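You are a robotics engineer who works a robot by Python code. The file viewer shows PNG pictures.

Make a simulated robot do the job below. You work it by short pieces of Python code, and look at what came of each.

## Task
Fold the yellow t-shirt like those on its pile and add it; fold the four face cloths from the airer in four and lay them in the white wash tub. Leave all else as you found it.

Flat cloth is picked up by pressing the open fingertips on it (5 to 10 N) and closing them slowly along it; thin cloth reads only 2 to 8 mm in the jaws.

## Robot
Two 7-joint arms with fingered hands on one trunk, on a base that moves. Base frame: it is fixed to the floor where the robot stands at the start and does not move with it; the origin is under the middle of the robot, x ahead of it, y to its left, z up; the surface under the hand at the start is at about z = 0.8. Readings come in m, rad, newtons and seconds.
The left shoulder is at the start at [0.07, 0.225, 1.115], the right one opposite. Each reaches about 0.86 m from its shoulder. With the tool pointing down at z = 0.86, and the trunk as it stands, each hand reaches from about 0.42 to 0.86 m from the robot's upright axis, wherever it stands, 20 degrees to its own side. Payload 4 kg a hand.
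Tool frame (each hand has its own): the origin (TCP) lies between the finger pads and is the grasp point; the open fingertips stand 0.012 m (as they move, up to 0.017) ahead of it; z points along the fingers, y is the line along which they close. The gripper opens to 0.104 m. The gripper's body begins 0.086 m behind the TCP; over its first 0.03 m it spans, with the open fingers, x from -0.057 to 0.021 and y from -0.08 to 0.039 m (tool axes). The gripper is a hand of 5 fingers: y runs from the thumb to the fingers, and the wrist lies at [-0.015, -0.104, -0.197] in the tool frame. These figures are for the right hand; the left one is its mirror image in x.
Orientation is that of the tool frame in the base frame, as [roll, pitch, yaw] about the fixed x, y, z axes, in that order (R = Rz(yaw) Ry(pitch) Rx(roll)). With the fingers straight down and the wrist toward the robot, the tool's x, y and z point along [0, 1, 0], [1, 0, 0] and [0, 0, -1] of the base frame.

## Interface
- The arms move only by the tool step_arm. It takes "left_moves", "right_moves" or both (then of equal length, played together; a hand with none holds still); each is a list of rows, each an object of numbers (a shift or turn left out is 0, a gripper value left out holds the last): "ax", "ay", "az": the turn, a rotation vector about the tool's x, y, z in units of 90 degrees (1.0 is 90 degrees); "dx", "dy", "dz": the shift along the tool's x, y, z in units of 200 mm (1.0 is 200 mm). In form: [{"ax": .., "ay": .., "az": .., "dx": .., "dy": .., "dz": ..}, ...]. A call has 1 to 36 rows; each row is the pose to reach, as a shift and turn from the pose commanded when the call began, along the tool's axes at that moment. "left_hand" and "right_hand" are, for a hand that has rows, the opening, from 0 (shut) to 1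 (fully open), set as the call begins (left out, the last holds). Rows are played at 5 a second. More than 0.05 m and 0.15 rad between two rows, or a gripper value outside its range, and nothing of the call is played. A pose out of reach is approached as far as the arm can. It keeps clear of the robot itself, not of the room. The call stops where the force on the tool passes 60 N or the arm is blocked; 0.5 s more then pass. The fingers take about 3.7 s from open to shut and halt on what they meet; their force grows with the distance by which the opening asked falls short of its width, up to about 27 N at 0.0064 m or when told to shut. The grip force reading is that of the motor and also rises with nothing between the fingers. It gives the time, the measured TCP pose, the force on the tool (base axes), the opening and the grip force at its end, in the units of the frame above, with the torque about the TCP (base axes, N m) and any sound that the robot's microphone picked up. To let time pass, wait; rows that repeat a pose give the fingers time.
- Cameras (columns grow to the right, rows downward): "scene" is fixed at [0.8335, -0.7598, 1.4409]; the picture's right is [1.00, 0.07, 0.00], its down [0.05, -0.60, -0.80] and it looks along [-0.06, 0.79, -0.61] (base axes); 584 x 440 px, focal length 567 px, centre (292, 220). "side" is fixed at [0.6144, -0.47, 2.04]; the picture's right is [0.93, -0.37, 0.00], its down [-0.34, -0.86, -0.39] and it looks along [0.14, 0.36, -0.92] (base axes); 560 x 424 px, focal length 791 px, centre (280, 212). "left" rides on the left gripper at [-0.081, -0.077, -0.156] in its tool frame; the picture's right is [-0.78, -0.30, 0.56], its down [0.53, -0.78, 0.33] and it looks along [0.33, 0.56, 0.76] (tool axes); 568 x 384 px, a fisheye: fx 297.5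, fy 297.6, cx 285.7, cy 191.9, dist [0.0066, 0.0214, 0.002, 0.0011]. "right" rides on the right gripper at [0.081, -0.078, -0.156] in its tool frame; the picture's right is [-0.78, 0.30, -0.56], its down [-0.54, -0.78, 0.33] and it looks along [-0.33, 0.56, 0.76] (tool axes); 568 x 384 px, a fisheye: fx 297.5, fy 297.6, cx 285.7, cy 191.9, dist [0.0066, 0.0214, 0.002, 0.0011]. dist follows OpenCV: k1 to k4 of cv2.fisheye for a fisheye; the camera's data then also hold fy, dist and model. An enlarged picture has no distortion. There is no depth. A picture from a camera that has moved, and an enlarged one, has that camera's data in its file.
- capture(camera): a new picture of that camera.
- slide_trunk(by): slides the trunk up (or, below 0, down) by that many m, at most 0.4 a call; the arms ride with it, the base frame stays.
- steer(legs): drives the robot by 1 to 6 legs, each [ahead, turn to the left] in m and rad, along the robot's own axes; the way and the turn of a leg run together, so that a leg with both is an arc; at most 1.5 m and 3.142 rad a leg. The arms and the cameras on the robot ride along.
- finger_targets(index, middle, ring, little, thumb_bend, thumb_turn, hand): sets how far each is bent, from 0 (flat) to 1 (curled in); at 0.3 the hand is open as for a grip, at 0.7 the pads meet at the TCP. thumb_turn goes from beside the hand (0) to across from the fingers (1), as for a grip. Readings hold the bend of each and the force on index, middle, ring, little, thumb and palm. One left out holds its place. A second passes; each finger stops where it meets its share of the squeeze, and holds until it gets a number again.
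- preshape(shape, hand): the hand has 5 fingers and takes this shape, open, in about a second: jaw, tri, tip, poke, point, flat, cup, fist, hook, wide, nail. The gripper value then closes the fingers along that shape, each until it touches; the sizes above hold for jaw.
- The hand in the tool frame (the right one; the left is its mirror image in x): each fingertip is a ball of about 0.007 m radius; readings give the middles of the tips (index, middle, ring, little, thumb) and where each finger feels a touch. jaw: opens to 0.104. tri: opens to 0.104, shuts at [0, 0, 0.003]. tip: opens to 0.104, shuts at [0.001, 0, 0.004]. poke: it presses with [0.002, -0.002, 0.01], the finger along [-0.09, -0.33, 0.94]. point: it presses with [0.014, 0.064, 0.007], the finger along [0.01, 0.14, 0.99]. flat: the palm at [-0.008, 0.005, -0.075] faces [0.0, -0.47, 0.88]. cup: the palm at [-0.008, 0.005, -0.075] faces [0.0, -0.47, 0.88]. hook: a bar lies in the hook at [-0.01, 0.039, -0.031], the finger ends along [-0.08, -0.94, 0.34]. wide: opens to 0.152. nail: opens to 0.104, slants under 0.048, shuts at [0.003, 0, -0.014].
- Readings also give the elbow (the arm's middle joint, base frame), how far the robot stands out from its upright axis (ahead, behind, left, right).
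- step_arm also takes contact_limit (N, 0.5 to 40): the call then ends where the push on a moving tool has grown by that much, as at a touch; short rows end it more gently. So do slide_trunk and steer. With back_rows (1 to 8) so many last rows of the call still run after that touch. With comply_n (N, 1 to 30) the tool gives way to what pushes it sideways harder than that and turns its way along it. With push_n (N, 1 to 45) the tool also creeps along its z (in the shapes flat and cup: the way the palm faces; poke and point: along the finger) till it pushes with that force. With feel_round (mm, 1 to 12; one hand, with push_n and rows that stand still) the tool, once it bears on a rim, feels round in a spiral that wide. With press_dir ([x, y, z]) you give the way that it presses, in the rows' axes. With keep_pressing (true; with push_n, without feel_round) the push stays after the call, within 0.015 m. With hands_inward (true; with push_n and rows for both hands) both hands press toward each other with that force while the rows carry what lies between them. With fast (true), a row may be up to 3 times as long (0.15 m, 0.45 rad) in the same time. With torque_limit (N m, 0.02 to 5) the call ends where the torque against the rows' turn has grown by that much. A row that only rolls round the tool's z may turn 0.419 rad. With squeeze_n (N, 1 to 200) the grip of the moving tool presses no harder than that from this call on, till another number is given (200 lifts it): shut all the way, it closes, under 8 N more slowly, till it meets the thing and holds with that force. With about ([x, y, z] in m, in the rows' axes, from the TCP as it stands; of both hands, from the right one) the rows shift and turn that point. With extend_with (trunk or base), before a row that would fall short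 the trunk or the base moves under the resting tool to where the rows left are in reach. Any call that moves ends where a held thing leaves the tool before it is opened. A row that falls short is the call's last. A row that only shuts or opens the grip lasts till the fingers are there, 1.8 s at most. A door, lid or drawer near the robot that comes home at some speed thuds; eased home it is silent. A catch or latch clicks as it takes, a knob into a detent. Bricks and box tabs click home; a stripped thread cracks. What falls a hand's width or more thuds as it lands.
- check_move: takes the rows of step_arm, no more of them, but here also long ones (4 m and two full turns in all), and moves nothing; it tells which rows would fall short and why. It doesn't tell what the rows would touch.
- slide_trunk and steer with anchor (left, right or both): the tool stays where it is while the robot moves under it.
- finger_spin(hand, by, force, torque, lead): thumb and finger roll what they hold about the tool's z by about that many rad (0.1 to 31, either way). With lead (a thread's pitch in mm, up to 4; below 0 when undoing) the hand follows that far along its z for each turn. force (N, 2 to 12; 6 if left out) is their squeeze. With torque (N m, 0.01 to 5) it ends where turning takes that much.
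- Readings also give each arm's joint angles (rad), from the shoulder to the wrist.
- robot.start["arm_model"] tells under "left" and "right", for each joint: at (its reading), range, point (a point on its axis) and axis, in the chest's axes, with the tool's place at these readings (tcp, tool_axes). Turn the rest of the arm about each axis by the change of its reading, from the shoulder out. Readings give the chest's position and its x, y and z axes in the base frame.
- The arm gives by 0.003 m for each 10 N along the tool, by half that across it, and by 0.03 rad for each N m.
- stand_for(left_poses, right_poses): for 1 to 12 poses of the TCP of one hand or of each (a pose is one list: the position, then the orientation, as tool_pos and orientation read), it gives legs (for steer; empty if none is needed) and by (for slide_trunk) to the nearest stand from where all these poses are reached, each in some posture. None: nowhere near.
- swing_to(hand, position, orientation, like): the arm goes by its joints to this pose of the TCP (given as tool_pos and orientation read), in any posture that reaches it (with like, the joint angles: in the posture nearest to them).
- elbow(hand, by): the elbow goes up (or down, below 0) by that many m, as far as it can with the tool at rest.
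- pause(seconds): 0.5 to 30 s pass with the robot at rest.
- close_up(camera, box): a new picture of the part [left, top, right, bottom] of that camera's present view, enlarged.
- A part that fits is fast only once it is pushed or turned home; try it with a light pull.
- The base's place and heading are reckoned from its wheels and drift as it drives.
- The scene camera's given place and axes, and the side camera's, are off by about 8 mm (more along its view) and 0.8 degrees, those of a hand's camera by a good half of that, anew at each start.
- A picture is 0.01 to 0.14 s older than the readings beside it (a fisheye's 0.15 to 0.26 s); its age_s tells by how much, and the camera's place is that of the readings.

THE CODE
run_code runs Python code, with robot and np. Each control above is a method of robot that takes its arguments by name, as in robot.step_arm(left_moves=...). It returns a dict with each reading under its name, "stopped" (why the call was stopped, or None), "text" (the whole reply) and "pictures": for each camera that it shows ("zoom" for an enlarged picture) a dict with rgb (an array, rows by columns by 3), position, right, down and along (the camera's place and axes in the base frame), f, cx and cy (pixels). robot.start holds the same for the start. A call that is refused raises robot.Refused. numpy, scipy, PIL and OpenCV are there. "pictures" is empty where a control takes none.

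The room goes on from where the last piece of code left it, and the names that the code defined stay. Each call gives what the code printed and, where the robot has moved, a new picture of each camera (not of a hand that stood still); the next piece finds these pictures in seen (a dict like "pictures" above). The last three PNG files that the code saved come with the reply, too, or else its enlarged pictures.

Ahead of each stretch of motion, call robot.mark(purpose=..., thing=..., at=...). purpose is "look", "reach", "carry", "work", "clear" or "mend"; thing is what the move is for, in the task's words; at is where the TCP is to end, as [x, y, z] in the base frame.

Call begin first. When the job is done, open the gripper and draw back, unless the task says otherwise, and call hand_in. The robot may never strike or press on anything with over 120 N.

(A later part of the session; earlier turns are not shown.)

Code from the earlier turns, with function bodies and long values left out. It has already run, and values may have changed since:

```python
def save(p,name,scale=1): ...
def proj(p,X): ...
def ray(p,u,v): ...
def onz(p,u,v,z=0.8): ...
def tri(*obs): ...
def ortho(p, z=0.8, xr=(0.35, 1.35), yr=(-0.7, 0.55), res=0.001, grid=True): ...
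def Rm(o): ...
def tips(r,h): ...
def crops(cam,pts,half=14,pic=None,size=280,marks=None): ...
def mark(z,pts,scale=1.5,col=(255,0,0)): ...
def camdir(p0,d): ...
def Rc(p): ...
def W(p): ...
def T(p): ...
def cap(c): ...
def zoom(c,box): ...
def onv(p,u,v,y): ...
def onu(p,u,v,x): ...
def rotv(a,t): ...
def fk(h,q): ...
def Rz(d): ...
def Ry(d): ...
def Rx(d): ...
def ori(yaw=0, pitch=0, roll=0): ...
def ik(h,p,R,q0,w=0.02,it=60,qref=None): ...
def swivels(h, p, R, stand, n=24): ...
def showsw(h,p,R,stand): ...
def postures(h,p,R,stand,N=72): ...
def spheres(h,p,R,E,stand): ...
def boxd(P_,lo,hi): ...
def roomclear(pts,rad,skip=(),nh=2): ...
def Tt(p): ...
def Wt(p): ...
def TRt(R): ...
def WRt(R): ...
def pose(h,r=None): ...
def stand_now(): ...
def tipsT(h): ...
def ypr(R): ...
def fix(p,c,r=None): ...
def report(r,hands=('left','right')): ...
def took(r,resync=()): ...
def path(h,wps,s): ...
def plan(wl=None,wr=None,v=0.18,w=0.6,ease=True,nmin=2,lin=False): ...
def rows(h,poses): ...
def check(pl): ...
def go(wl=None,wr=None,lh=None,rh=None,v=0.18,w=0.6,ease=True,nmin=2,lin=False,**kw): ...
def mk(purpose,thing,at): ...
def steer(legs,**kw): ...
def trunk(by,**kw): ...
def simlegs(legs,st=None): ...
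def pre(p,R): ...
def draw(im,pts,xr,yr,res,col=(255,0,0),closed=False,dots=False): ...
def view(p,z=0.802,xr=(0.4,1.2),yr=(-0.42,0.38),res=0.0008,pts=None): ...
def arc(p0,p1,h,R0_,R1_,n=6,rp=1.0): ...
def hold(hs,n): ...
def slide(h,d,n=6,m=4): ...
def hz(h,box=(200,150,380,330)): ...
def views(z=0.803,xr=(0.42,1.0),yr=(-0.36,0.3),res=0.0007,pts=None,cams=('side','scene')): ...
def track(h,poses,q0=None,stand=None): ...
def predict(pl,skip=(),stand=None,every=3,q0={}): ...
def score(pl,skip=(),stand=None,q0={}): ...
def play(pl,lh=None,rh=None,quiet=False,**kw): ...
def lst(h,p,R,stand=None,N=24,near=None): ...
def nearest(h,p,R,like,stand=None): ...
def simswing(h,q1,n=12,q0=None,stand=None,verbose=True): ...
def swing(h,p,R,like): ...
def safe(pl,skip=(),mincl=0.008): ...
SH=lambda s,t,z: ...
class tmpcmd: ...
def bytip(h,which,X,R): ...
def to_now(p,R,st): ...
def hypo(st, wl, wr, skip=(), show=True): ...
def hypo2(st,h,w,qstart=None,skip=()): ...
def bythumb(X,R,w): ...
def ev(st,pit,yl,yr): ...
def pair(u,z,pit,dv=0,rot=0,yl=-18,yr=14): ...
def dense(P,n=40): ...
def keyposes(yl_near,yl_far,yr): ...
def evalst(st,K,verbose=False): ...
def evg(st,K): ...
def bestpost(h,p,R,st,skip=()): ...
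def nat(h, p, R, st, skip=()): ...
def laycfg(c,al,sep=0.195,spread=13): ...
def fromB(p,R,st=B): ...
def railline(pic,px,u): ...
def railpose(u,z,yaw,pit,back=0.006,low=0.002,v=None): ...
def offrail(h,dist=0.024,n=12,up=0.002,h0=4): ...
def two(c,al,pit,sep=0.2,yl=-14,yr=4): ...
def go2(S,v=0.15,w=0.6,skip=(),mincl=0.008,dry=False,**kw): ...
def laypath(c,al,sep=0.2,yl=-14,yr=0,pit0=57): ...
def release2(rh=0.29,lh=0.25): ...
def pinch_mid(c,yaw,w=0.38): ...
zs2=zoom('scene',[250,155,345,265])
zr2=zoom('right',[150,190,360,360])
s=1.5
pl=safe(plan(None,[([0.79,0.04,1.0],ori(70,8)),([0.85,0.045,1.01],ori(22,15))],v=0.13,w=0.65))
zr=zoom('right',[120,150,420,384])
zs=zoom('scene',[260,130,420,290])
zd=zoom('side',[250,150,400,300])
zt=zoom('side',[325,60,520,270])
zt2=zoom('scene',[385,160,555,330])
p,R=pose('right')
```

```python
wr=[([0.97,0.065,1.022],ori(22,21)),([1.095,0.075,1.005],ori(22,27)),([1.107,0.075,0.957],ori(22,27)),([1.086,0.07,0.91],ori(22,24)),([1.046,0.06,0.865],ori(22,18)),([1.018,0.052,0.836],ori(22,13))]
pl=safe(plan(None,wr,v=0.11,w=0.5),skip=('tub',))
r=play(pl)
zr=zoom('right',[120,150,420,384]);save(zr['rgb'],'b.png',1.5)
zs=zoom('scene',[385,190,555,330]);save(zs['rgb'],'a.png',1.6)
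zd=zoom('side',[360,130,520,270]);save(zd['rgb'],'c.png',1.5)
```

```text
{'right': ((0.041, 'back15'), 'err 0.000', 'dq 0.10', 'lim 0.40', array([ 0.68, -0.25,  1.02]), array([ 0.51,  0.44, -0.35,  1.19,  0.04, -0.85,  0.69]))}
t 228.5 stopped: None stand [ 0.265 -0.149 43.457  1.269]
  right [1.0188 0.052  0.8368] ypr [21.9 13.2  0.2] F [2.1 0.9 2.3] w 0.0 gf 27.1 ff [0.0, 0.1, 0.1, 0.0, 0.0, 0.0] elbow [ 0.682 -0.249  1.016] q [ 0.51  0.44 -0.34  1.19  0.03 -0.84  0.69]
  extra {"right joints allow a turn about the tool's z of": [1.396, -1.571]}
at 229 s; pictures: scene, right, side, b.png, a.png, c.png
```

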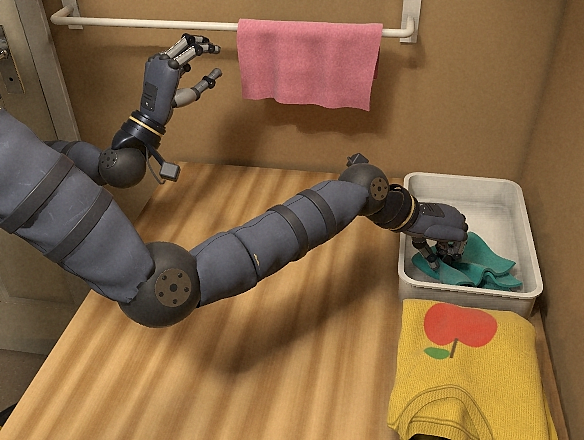

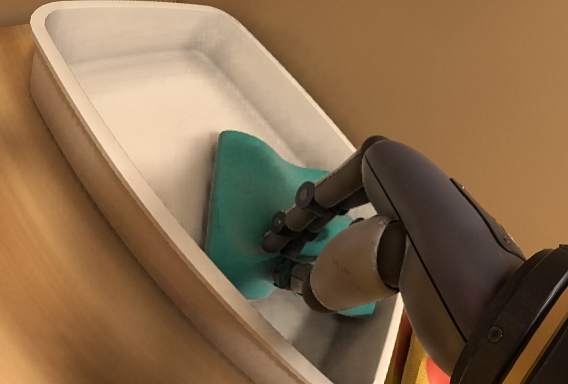

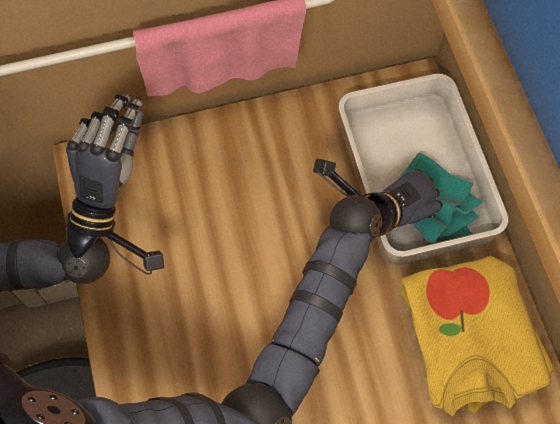

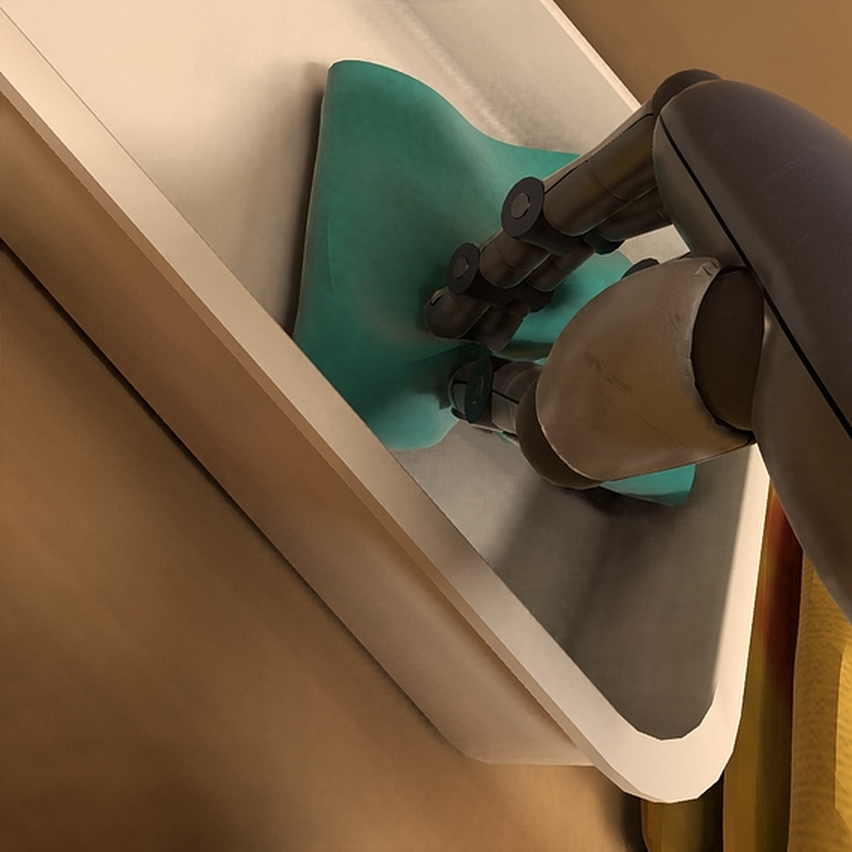

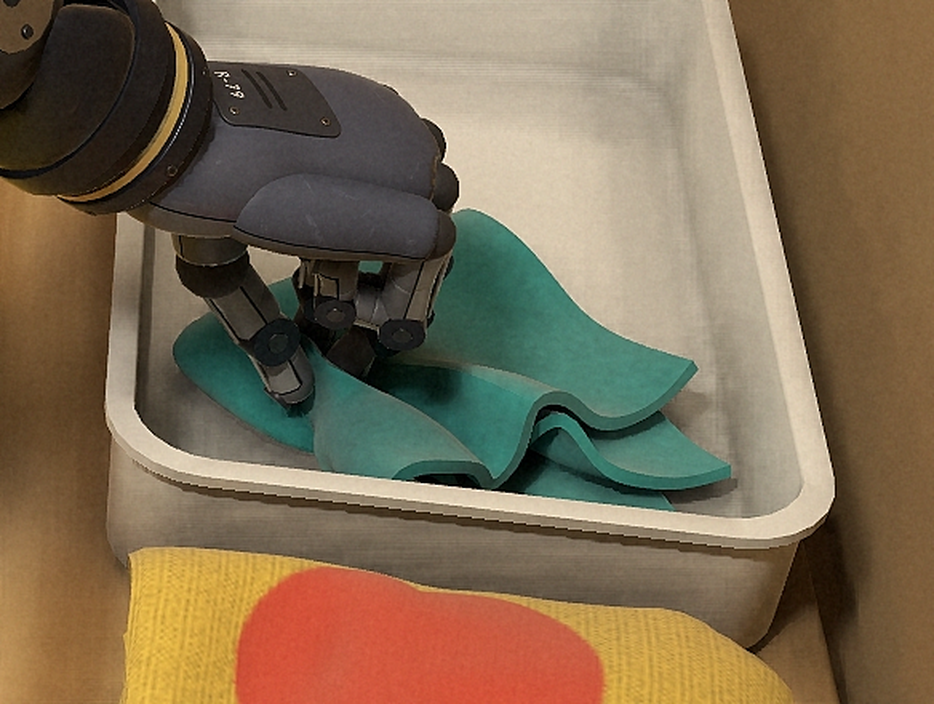

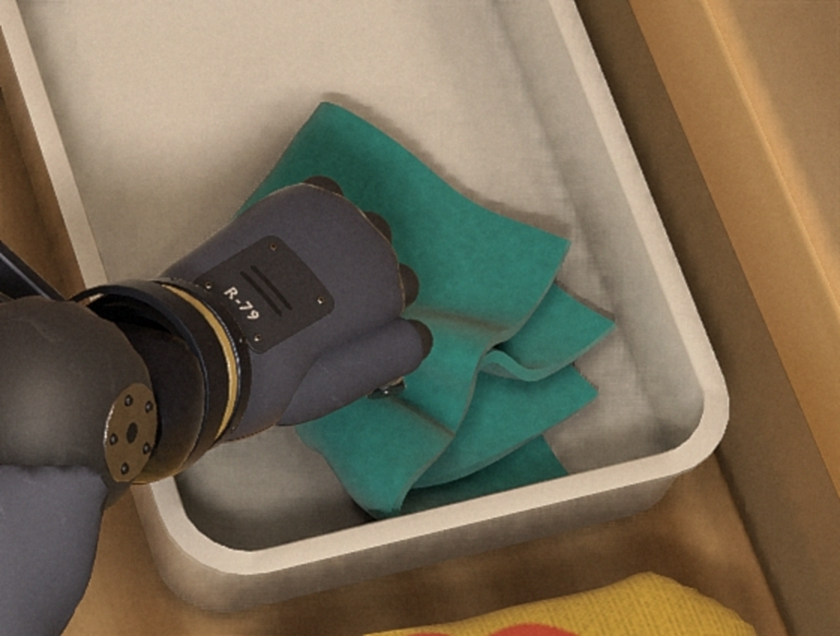

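```python
mk('mend','teal face cloth',[0.74,0.04,0.99])
wr=[([1.04,0.058,0.89],ori(22,16)),([1.055,0.065,0.97],ori(24,17)),([1.01,0.06,1.02],ori(32,15)),([0.86,0.045,1.02],ori(72,8)),([0.75,0.04,0.985],ori(115,2))]
pl=safe(plan(None,wr,v=0.15,w=0.62),skip=('tub',))
r=play(pl)
zr=zoom('right',[120,150,420,384]);save(zr['rgb'],'b.png',1.5)
zs=zoom('scene',[220,140,360,280]);save(zs['rgb'],'a.png',1.5)
zd=zoom('side',[190,170,330,310]);save(zd['rgb'],'c.png',1.5)
```

```text
{'right': ((0.066, 'pile14'), 'err 0.000', 'dq 0.12', 'lim 0.60', array([ 0.73, -0.33,  1.07]), array([ 0.53,  0.78, -0.44,  1.88,  1.38, -1.41, -0.63]))}
t 233.2 stopped: None stand [ 0.265 -0.148 43.457  1.269]
  right [0.7506 0.0397 0.9845] ypr [ 1.149e+02  2.100e+00 -1.000e-01] F [ 1.1  1.1 -0.6] w 0.0 gf 26.8 ff [0.0, 0.0, 0.1, 0.1, 0.0, 0.0] elbow [ 0.727 -0.336  1.073] q [ 0.53  0.79 -0.44  1.88  1.39 -1.4  -0.63]
  extra {"right joints allow a turn about the tool's z of": [1.745, -2.793]}
at 234 s; pictures: scene, right, side, b.png, a.png, c.png
```

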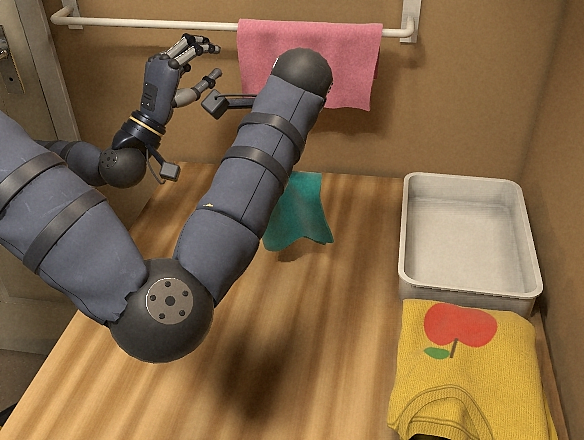

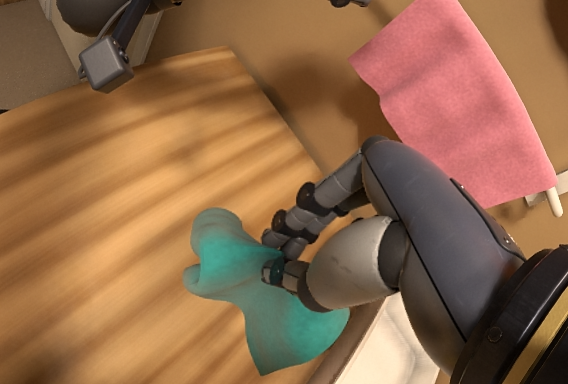

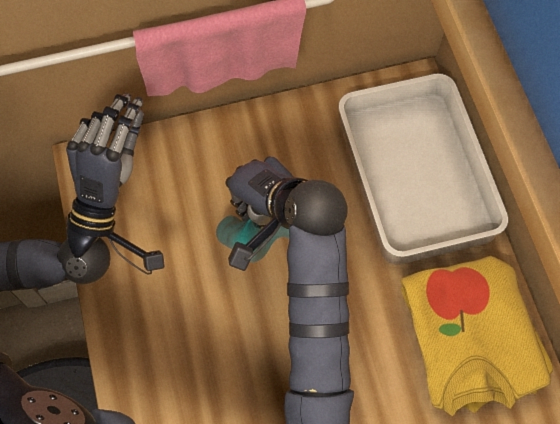

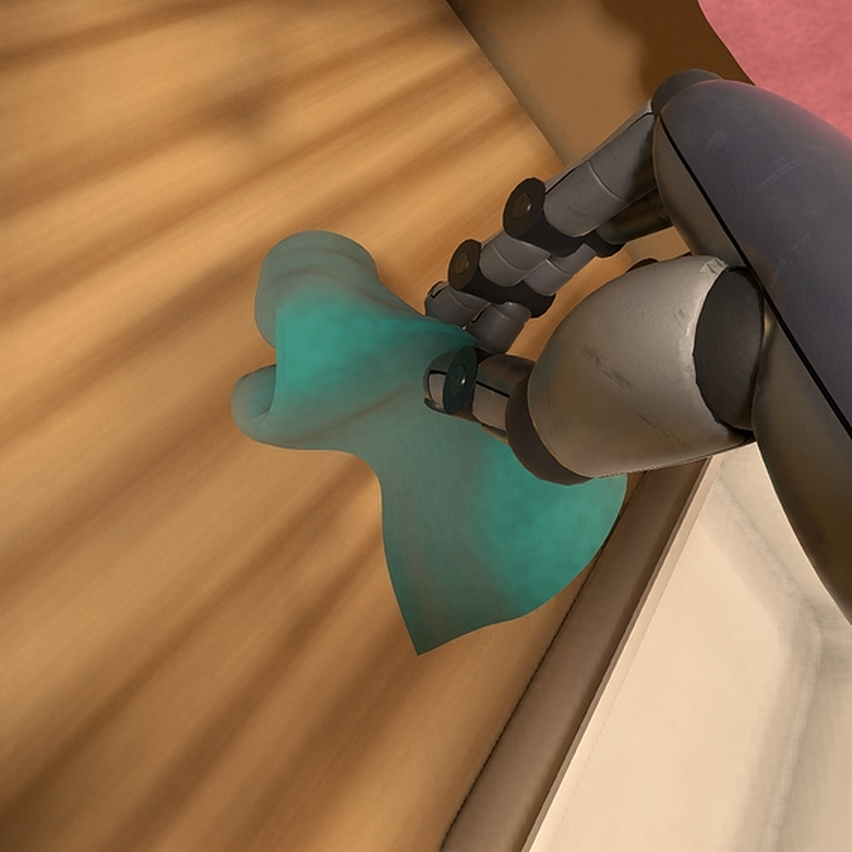

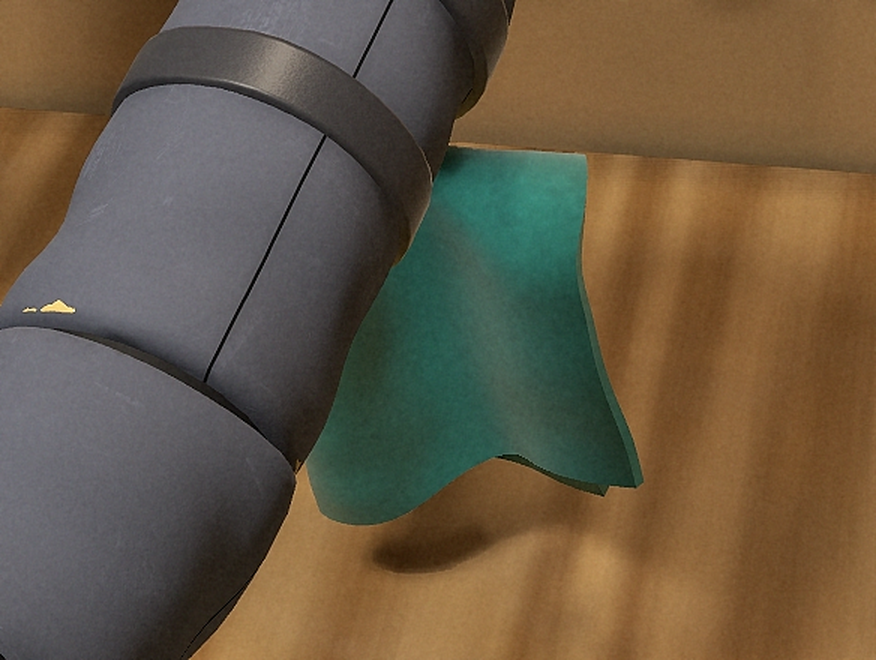

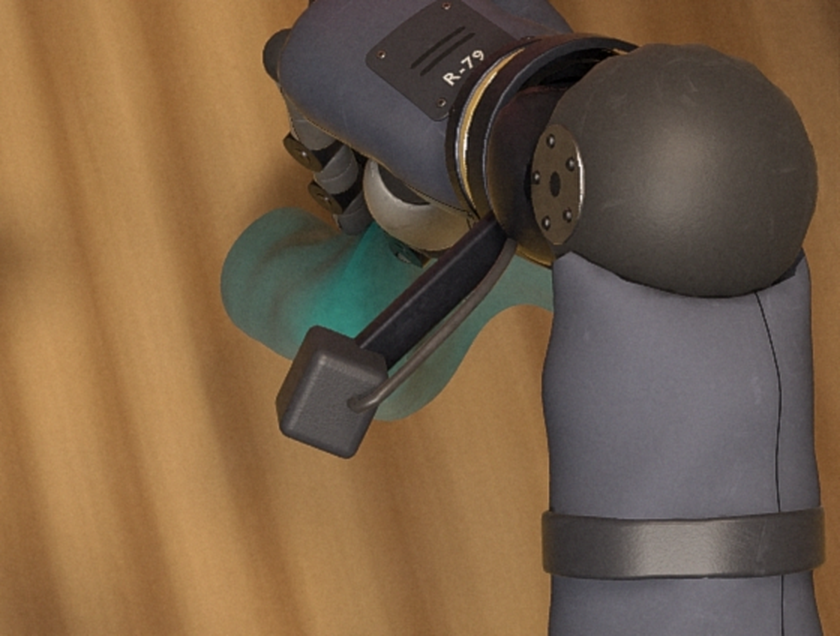

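```python
d=np.array([np.cos(np.radians(-65)),np.sin(np.radians(-65)),0]);c0=np.array([0.712,0.125,0])
wr=[(c0+[0,0,0.965],ori(115,6)),(c0+d*0.025+[0,0,0.915],ori(115,14)),(c0+d*0.075+[0,0,0.865],ori(115,24)),(c0+d*0.125+[0,0,0.828],ori(115,34))]
pl=safe(plan(None,wr,v=0.11,w=0.5),mincl=0.004)
mk('mend','teal face cloth',wr[-1][0])
r=play(pl,quiet=True)
p,R=pose('right')
r=play({'right':slide('right',R@np.array([0,0.011,0]),5,0)},rh=0.33,quiet=True)
p,R=pose('right')
r=go(None,[(p+d*0.03+[0,0,0.03],ori(115,28)),(p+d*0.01+[0,0,0.085],ori(115,14))],v=0.13)
zr=zoom('right',[120,100,420,384]);save(zr['rgb'],'b.png',1.5)
zs=zoom('scene',[200,180,360,320]);save(zs['rgb'],'a.png',1.5)
zd=zoom('side',[180,160,340,310]);save(zd['rgb'],'c.png',1.5)
```

```text
{'right': ((0.043, 'counter5'), 'err 0.000', 'dq 0.15', 'lim 0.60', array([ 0.64, -0.36,  1.  ]), array([ 0.12,  0.62, -0.19,  1.34,  1.92, -1.19, -1.63]))}
t 241.5 stopped: None stand [ 0.265 -0.148 43.457  1.269]
  right [0.7653 0.0113 0.9187] ypr [114.8  14.   -0.2] F [-0.  -0.5 -2.1] w 0.0351 gf 0.1 ff [0.0, 0.0, 0.0, 0.0, 0.0, 0.1] elbow [ 0.689 -0.387  1.055] q [ 0.25  0.83 -0.31  1.76  1.59 -1.16 -1.  ]
  extra {"right joints allow a turn about the tool's z of": [2.443, -2.618]}
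at 242 s; pictures: scene, right, side, b.png, a.png, c.png
```

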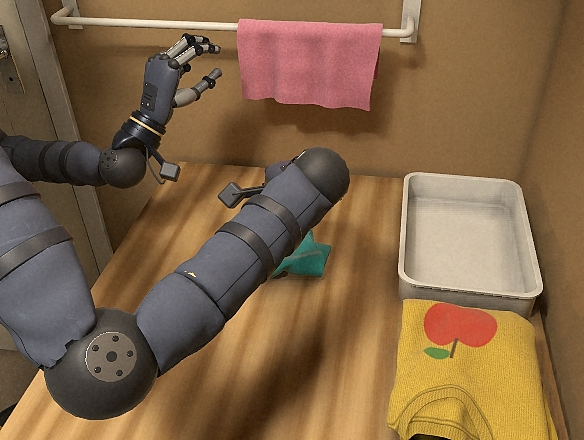

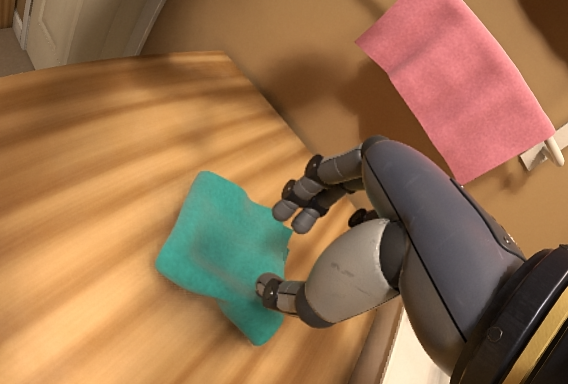

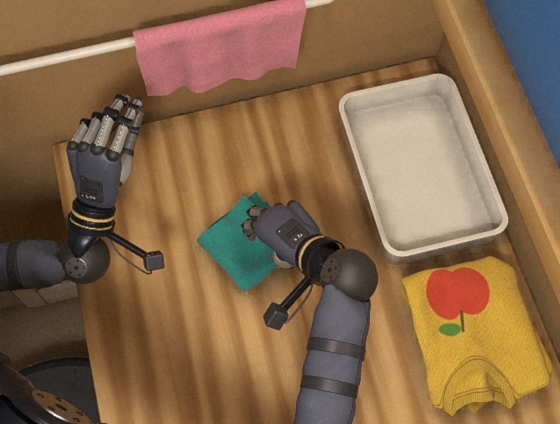

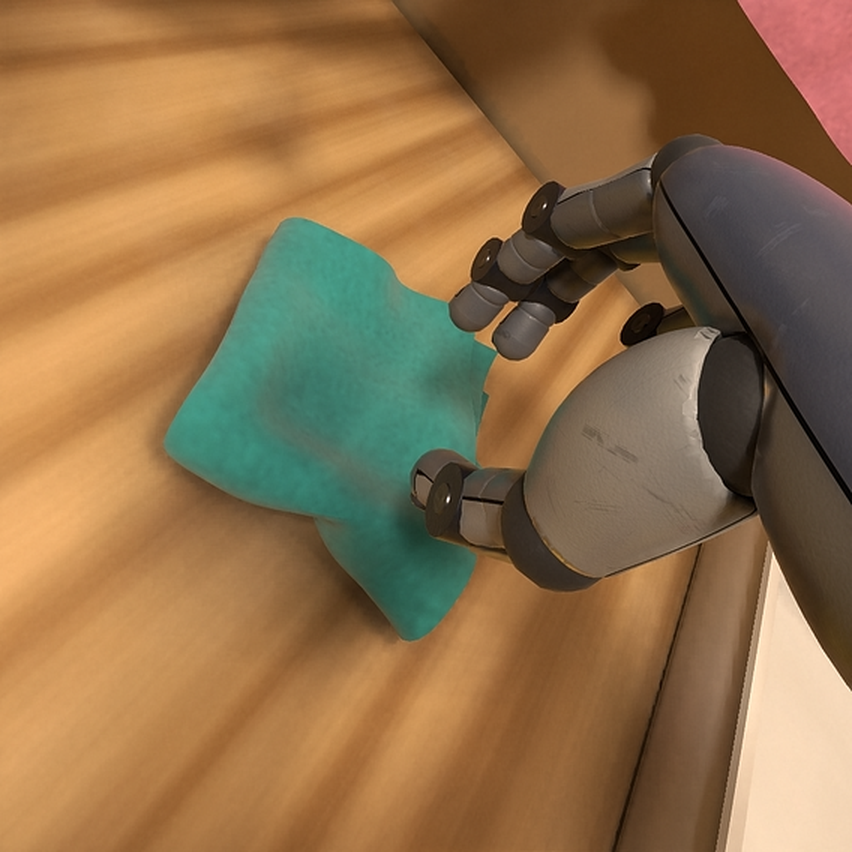

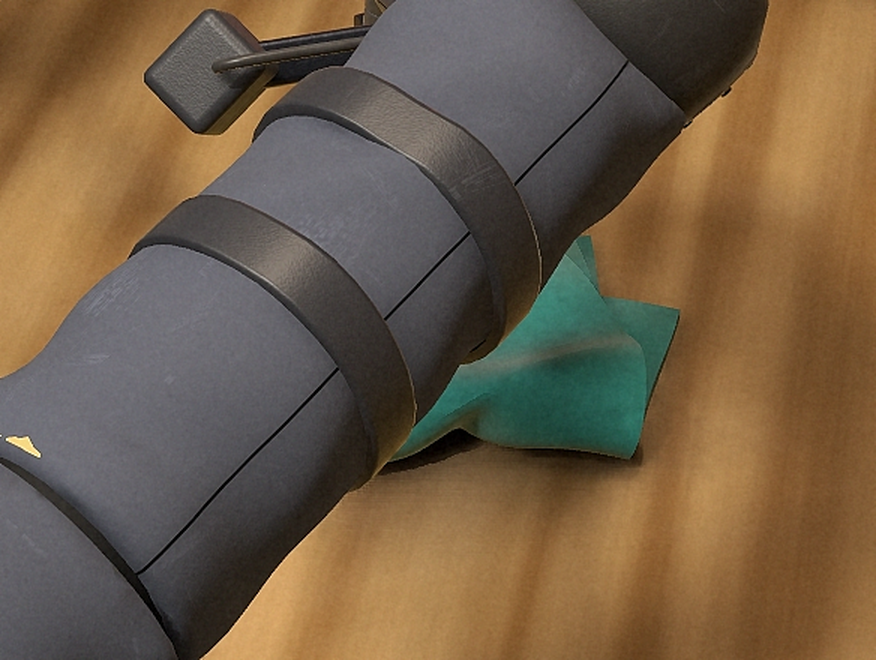

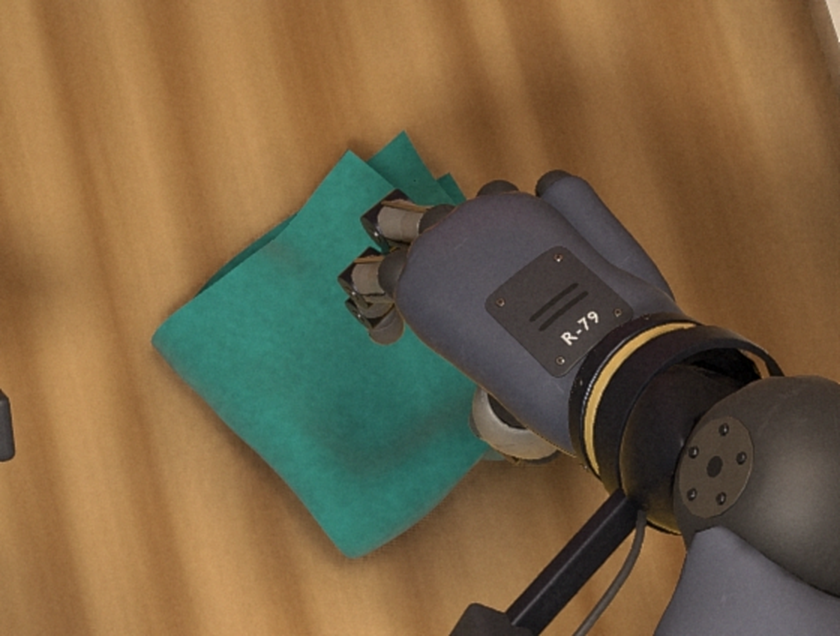

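```python
xr,yr=(0.62,0.88),(-0.06,0.2)
save(np.hstack([view(zd,0.812,xr,yr,0.0005,[]),view(zr,0.812,xr,yr,0.0005,[]),view(zs,0.812,xr,yr,0.0005,[])]),'a.png',1)
s=1.5
print(tri((zd,153/s,342/s),(zr,285/s,219/s)),tri((zd,352/s,558/s),(zr,165/s,445/s)))
```

```text
(array([0.66144041, 0.09122444, 0.8133232 ]), [0.0004, 0.0004]) (array([ 0.71494053, -0.01020115,  0.80023958]), [0.0001, 0.0001])
at 242 s; pictures: a.png
```

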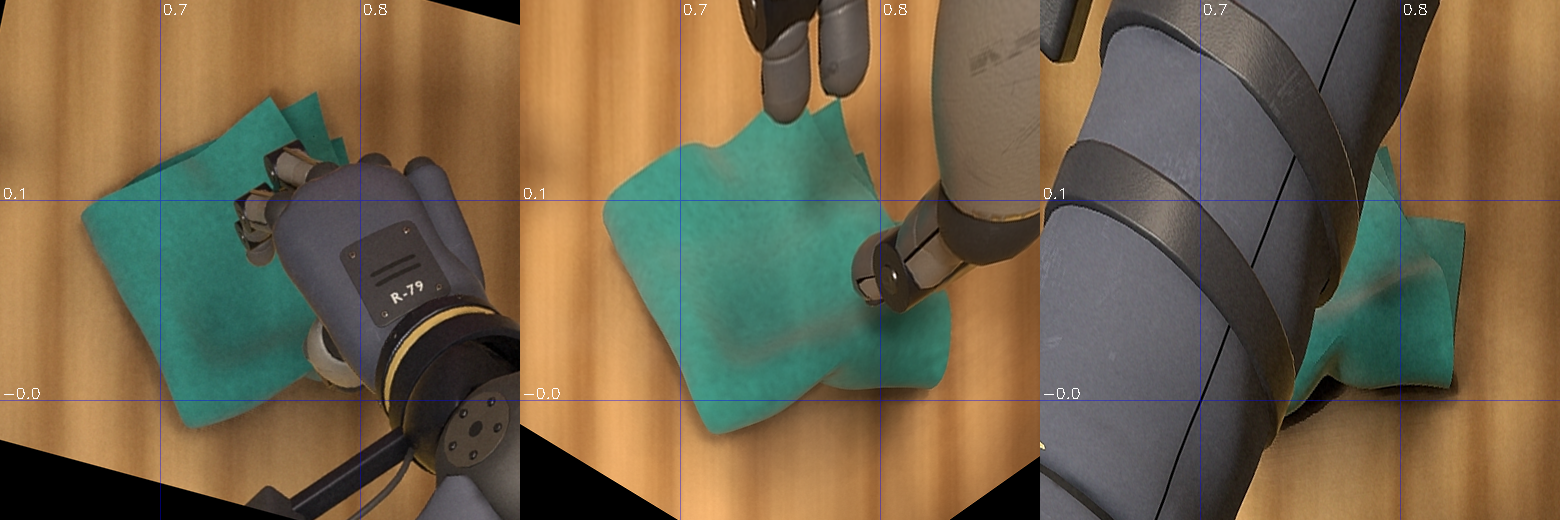

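```python
R=ori(165,-8);c=np.array([0.672,0.088,0.824])
pl=safe(plan(None,[([0.70,0.07,0.895],ori(150,0)),(c+[0,0,0.025],ori(163,-7)),(c,R)],v=0.12,w=0.6),mincl=0.004)
mk('mend','teal face cloth',c)
r=play(pl,rh=0.26,quiet=True)
r=play(hold(['right'],6),push_n=6);print(tipsT('right')[[0,1,4]].round(3))
zr=zoom('right',[200,150,380,340]);save(zr['rgb'],'a.png',1.3)
```

```text
{'right': ((0.067, 'table15'), 'err 0.000', 'dq 0.08', 'lim 0.45', array([ 0.7 , -0.22,  1.04]), array([ 0.66,  0.45, -0.89,  1.46,  1.27, -1.53, -1.42]))}
t 246.4 stopped: None stand [ 0.264 -0.149 43.457  1.269]
  right [0.6733 0.0879 0.8158] ypr [164.9  -8.2  -0.2] F [-0.4  1.5  6.4] w 0.0278 gf 0.0 ff [0.0, 0.0, 0.0, 0.0, 0.0, 0.1] elbow [ 0.7   -0.224  1.035] q [ 0.65  0.45 -0.89  1.44  1.26 -1.51 -1.44]
  extra {'left_mean force': [1.05, 1.98, 3.17], 'right_mean force': [-0.76, 1.17, 2.54], "right joints allow a turn about the tool's z of": [2.094, -1.92]}
[[0.653 0.084 0.809]
 [0.657 0.101 0.809]
 [0.695 0.083 0.816]]
at 246 s; pictures: scene, right, side, a.png
```

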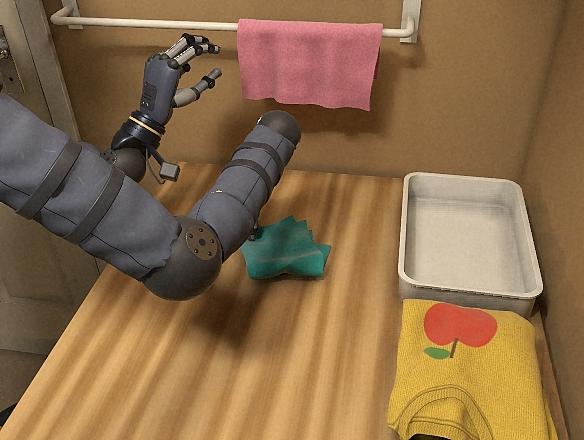

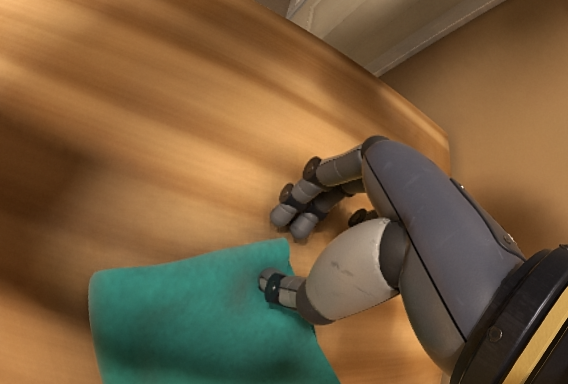

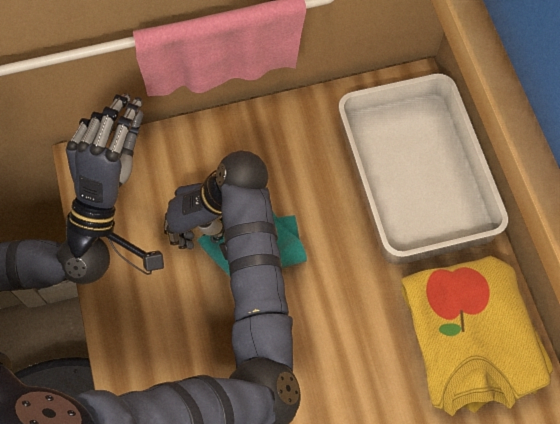

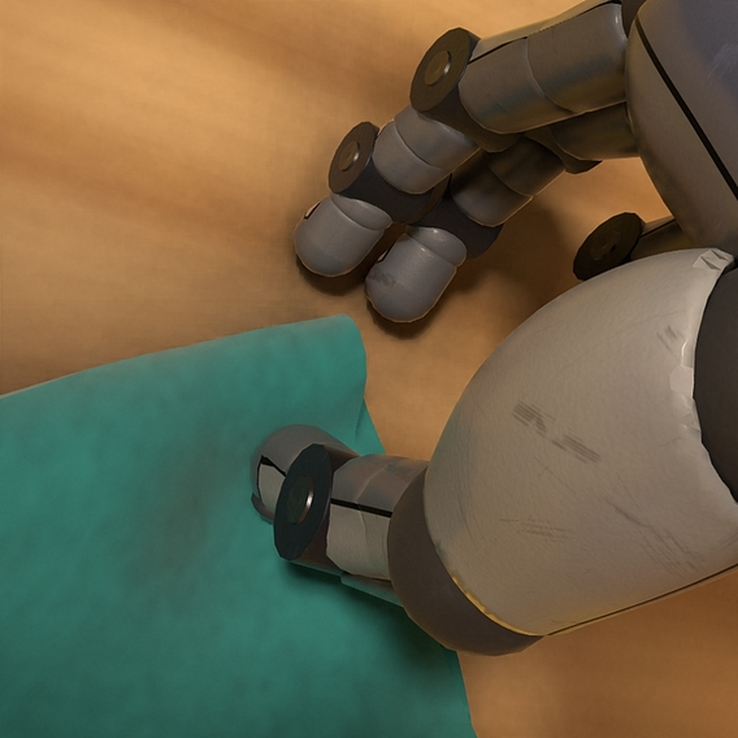

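```python
p,R=pose('right')
r=play({'right':slide('right',-R[:,1]*0.013,5,3)},rh=0,push_n=6)
zr=zoom('right',[200,150,380,340]);save(zr['rgb'],'a.png',1.3)
zs=zoom('scene',[225,200,340,290]);save(zs['rgb'],'b.png',1.5);print(r['right_fingertips'])
```

```text
t 248.5 stopped: None stand [ 0.264 -0.149 43.457  1.269]
  right [0.6855 0.0851 0.8178] ypr [165.   -8.   -0.2] F [-1.7  1.5  4.4] w 0.0 gf 27.5 ff [0.0, 0.1, 0.1, 0.1, 0.1, 0.1] elbow [ 0.703 -0.226  1.038] q [ 0.66  0.46 -0.88  1.42  1.27 -1.52 -1.47]
  extra {'left_mean force': [1.2, 1.98, 3.26], 'right_mean force': [-2.75, 1.63, 5.74], "right joints allow a turn about the tool's z of": [2.094, -1.92]}
[[0.0078, 0.0031, 0.0041], [-0.0087, 0.0022, 0.0046], [-0.0243, -0.0063, -0.0594], [-0.036, -0.0078, -0.0645], [0.0003, -0.0079, 0.0032]]
at 249 s; pictures: scene, right, side, a.png, b.png
```

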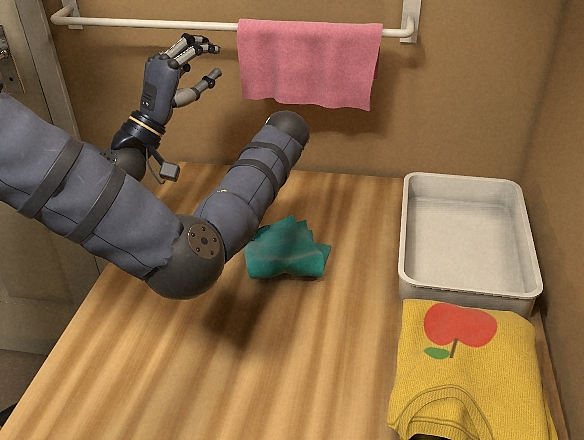

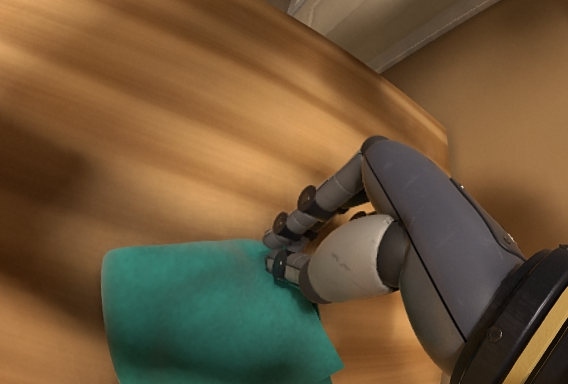

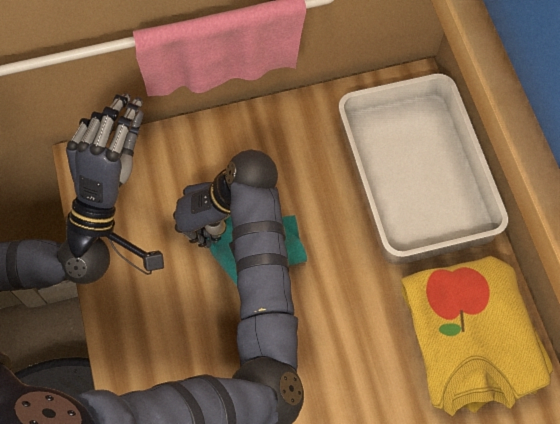

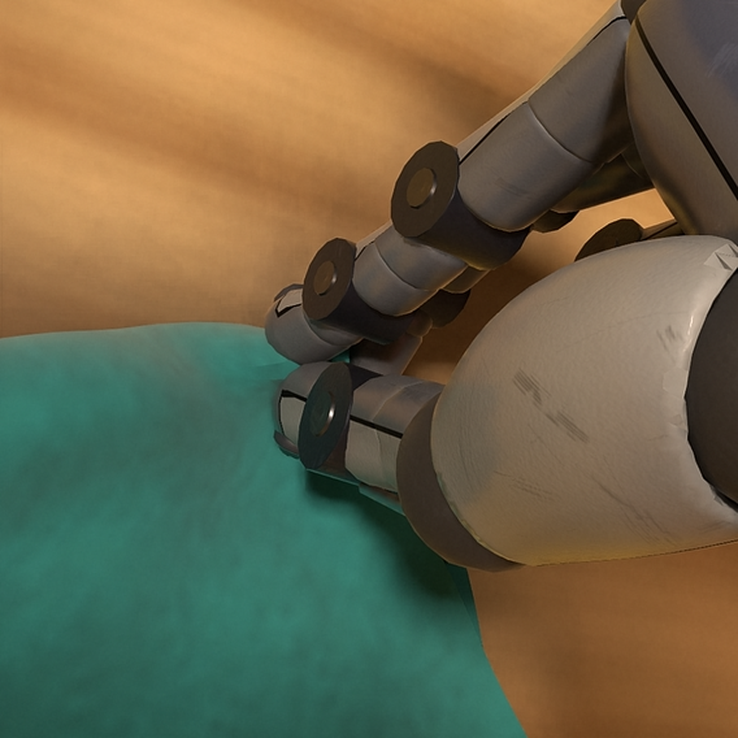

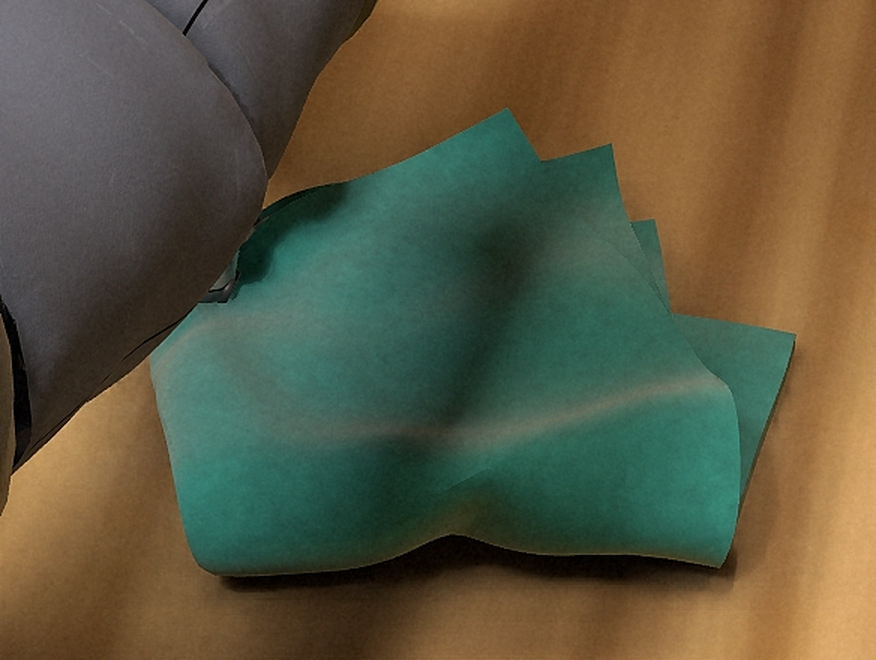

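```python
p,R=pose('right')
r=go(None,[(p+[0.003,-0.004,0.03],R)],v=0.07)
zr=zoom('right',[200,150,380,340]);save(zr['rgb'],'a.png',1.3)
zs=zoom('scene',[225,190,340,290]);save(zs['rgb'],'b.png',1.5);print(r['right_fingertips'])
```

```text
t 249.7 stopped: None stand [ 0.265 -0.148 43.457  1.269]
  right [0.6895 0.0797 0.8477] ypr [ 1.65e+02 -7.90e+00 -1.00e-01] F [-0.7  0.9 -2.9] w 0.0 gf 26.7 ff [0.0, 0.1, 0.0, 0.0, 0.0, 0.0] elbow [ 0.712 -0.232  1.046] q [ 0.68  0.49 -0.86  1.5   1.31 -1.58 -1.42]
  extra {"right joints allow a turn about the tool's z of": [2.269, -1.571]}
[[0.009, 0.0019, 0.004], [-0.0089, 0.0005, 0.0042], [-0.0253, -0.0054, -0.0652], [-0.0369, -0.0054, -0.07], [0.0011, -0.0066, 0.0024]]
at 250 s; pictures: scene, right, side, a.png, b.png
```

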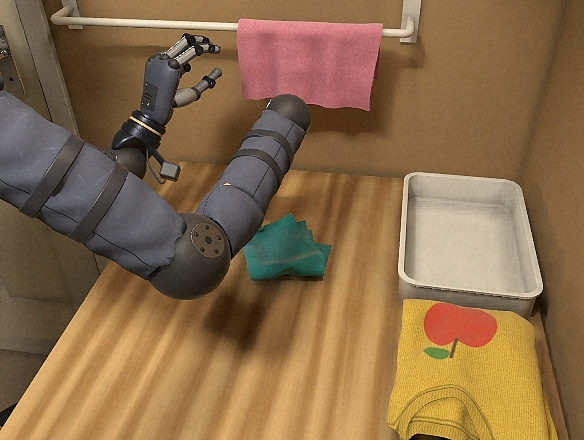

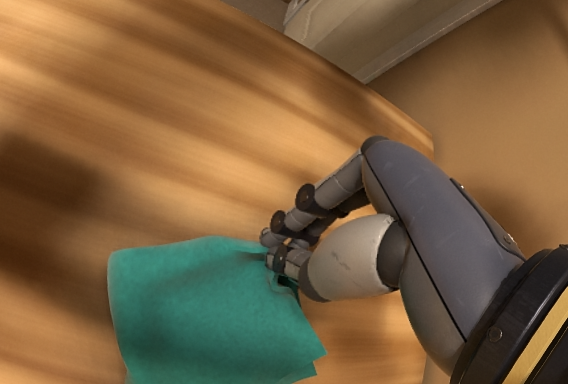

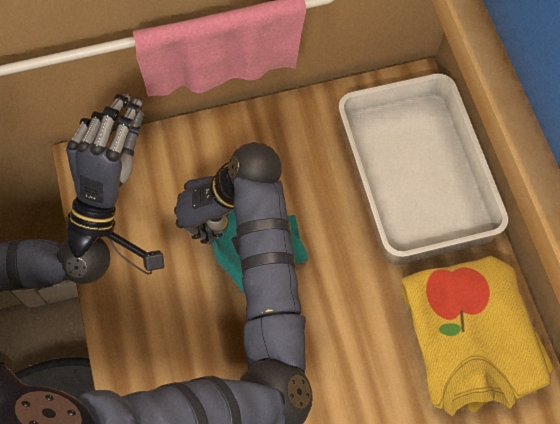

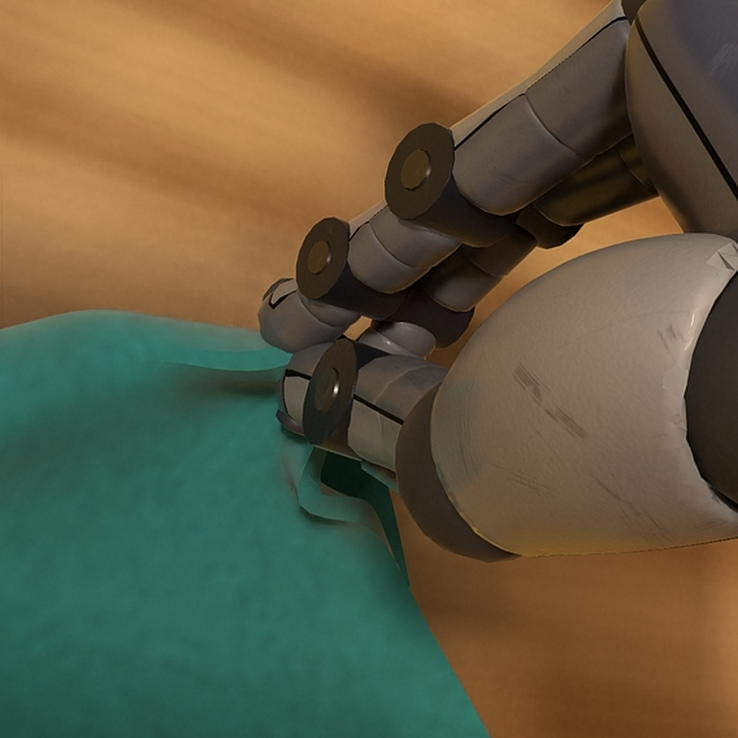

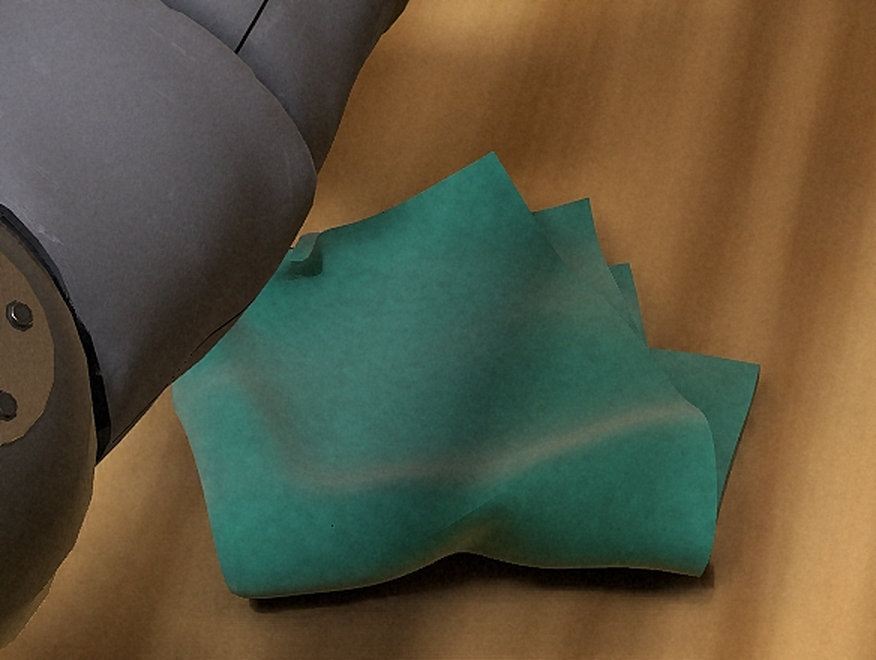

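```python
wr=[([0.705,0.05,0.895],ori(148,-3)),([0.735,0.0,0.915],ori(118,3)),([0.775,-0.06,0.90],ori(82,12)),([0.81,-0.105,0.855],ori(48,26))]
pl=plan(None,wr,v=0.12,w=0.65);predict(pl,every=3)
pl=safe(pl)
r=play(pl)
zs=zoom('scene',[210,190,390,350]);save(zs['rgb'],'a.png',1.6)
zd=zoom('side',[190,180,370,370]);save(zd['rgb'],'c.png',1.6)
```

```text
right 2 [0.701 0.058 0.887] elbow [ 0.72 -0.27  1.05] q [ 0.63  0.61 -0.74  1.64  1.38 -1.55 -1.22] err 0.0 0.0 (0.131, 'table15')
right 5 [0.722 0.022 0.911] elbow [ 0.71 -0.34  1.06] q [ 0.45  0.78 -0.55  1.81  1.43 -1.38 -0.96] err 0.0 0.0 (0.104, 'counter5')
right 8 [ 0.744 -0.015  0.914] elbow [ 0.69 -0.42  1.07] q [ 0.18  0.94 -0.35  1.95  1.4  -1.11 -0.72] err 0.0 0.0 (0.081, 'scoop5')
right 11 [ 0.769 -0.051  0.904] elbow [ 0.65 -0.48  1.09] q [-0.18  1.02 -0.12  2.04  1.28 -0.78 -0.46] err 0.0 0.0 (0.084, 'scoop5')
right 14 [ 0.791 -0.081  0.885] elbow [ 0.58 -0.5   1.07] q [-0.47  0.84  0.11  2.1   0.91 -0.58 -0.18] err 0.0 0.0 (0.059, 'scoop6')
right 17 [ 0.809 -0.103  0.857] elbow [ 0.48 -0.47  1.01] q [-0.53  0.49  0.21  2.06  0.6  -0.48 -0.09] err 0.0 0.0 (0.048, 'counter7')
right 18 [ 0.81  -0.105  0.855] elbow [ 0.48 -0.46  1.01] q [-0.53  0.46  0.21  2.06  0.58 -0.47 -0.09] err 0.0 0.0 (0.045, 'counter8')
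{'right': ((0.045, 'counter8'), 'err 0.000', 'dq 0.14', 'lim 0.42', array([ 0.48, -0.46,  1.01]), array([-0.53,  0.46,  0.21,  2.06,  0.58, -0.47, -0.09]))}
t 253.8 stopped: None stand [ 0.265 -0.149 43.457  1.269]
  right [ 0.8094 -0.1043  0.8551] ypr [48.1 25.9  0.2] F [-0.2 -0.1  0.9] w 0.0 gf 27.2 ff [0.0, 0.1, 0.1, 0.0, 0.0, 0.0] elbow [ 0.476 -0.463  1.005] q [-0.53  0.45  0.22  2.06  0.59 -0.47 -0.1 ]
  extra {"right joints allow a turn about the tool's z of": [0.524, -0.698]}
at 254 s; pictures: scene, right, side, a.png, c.png
```

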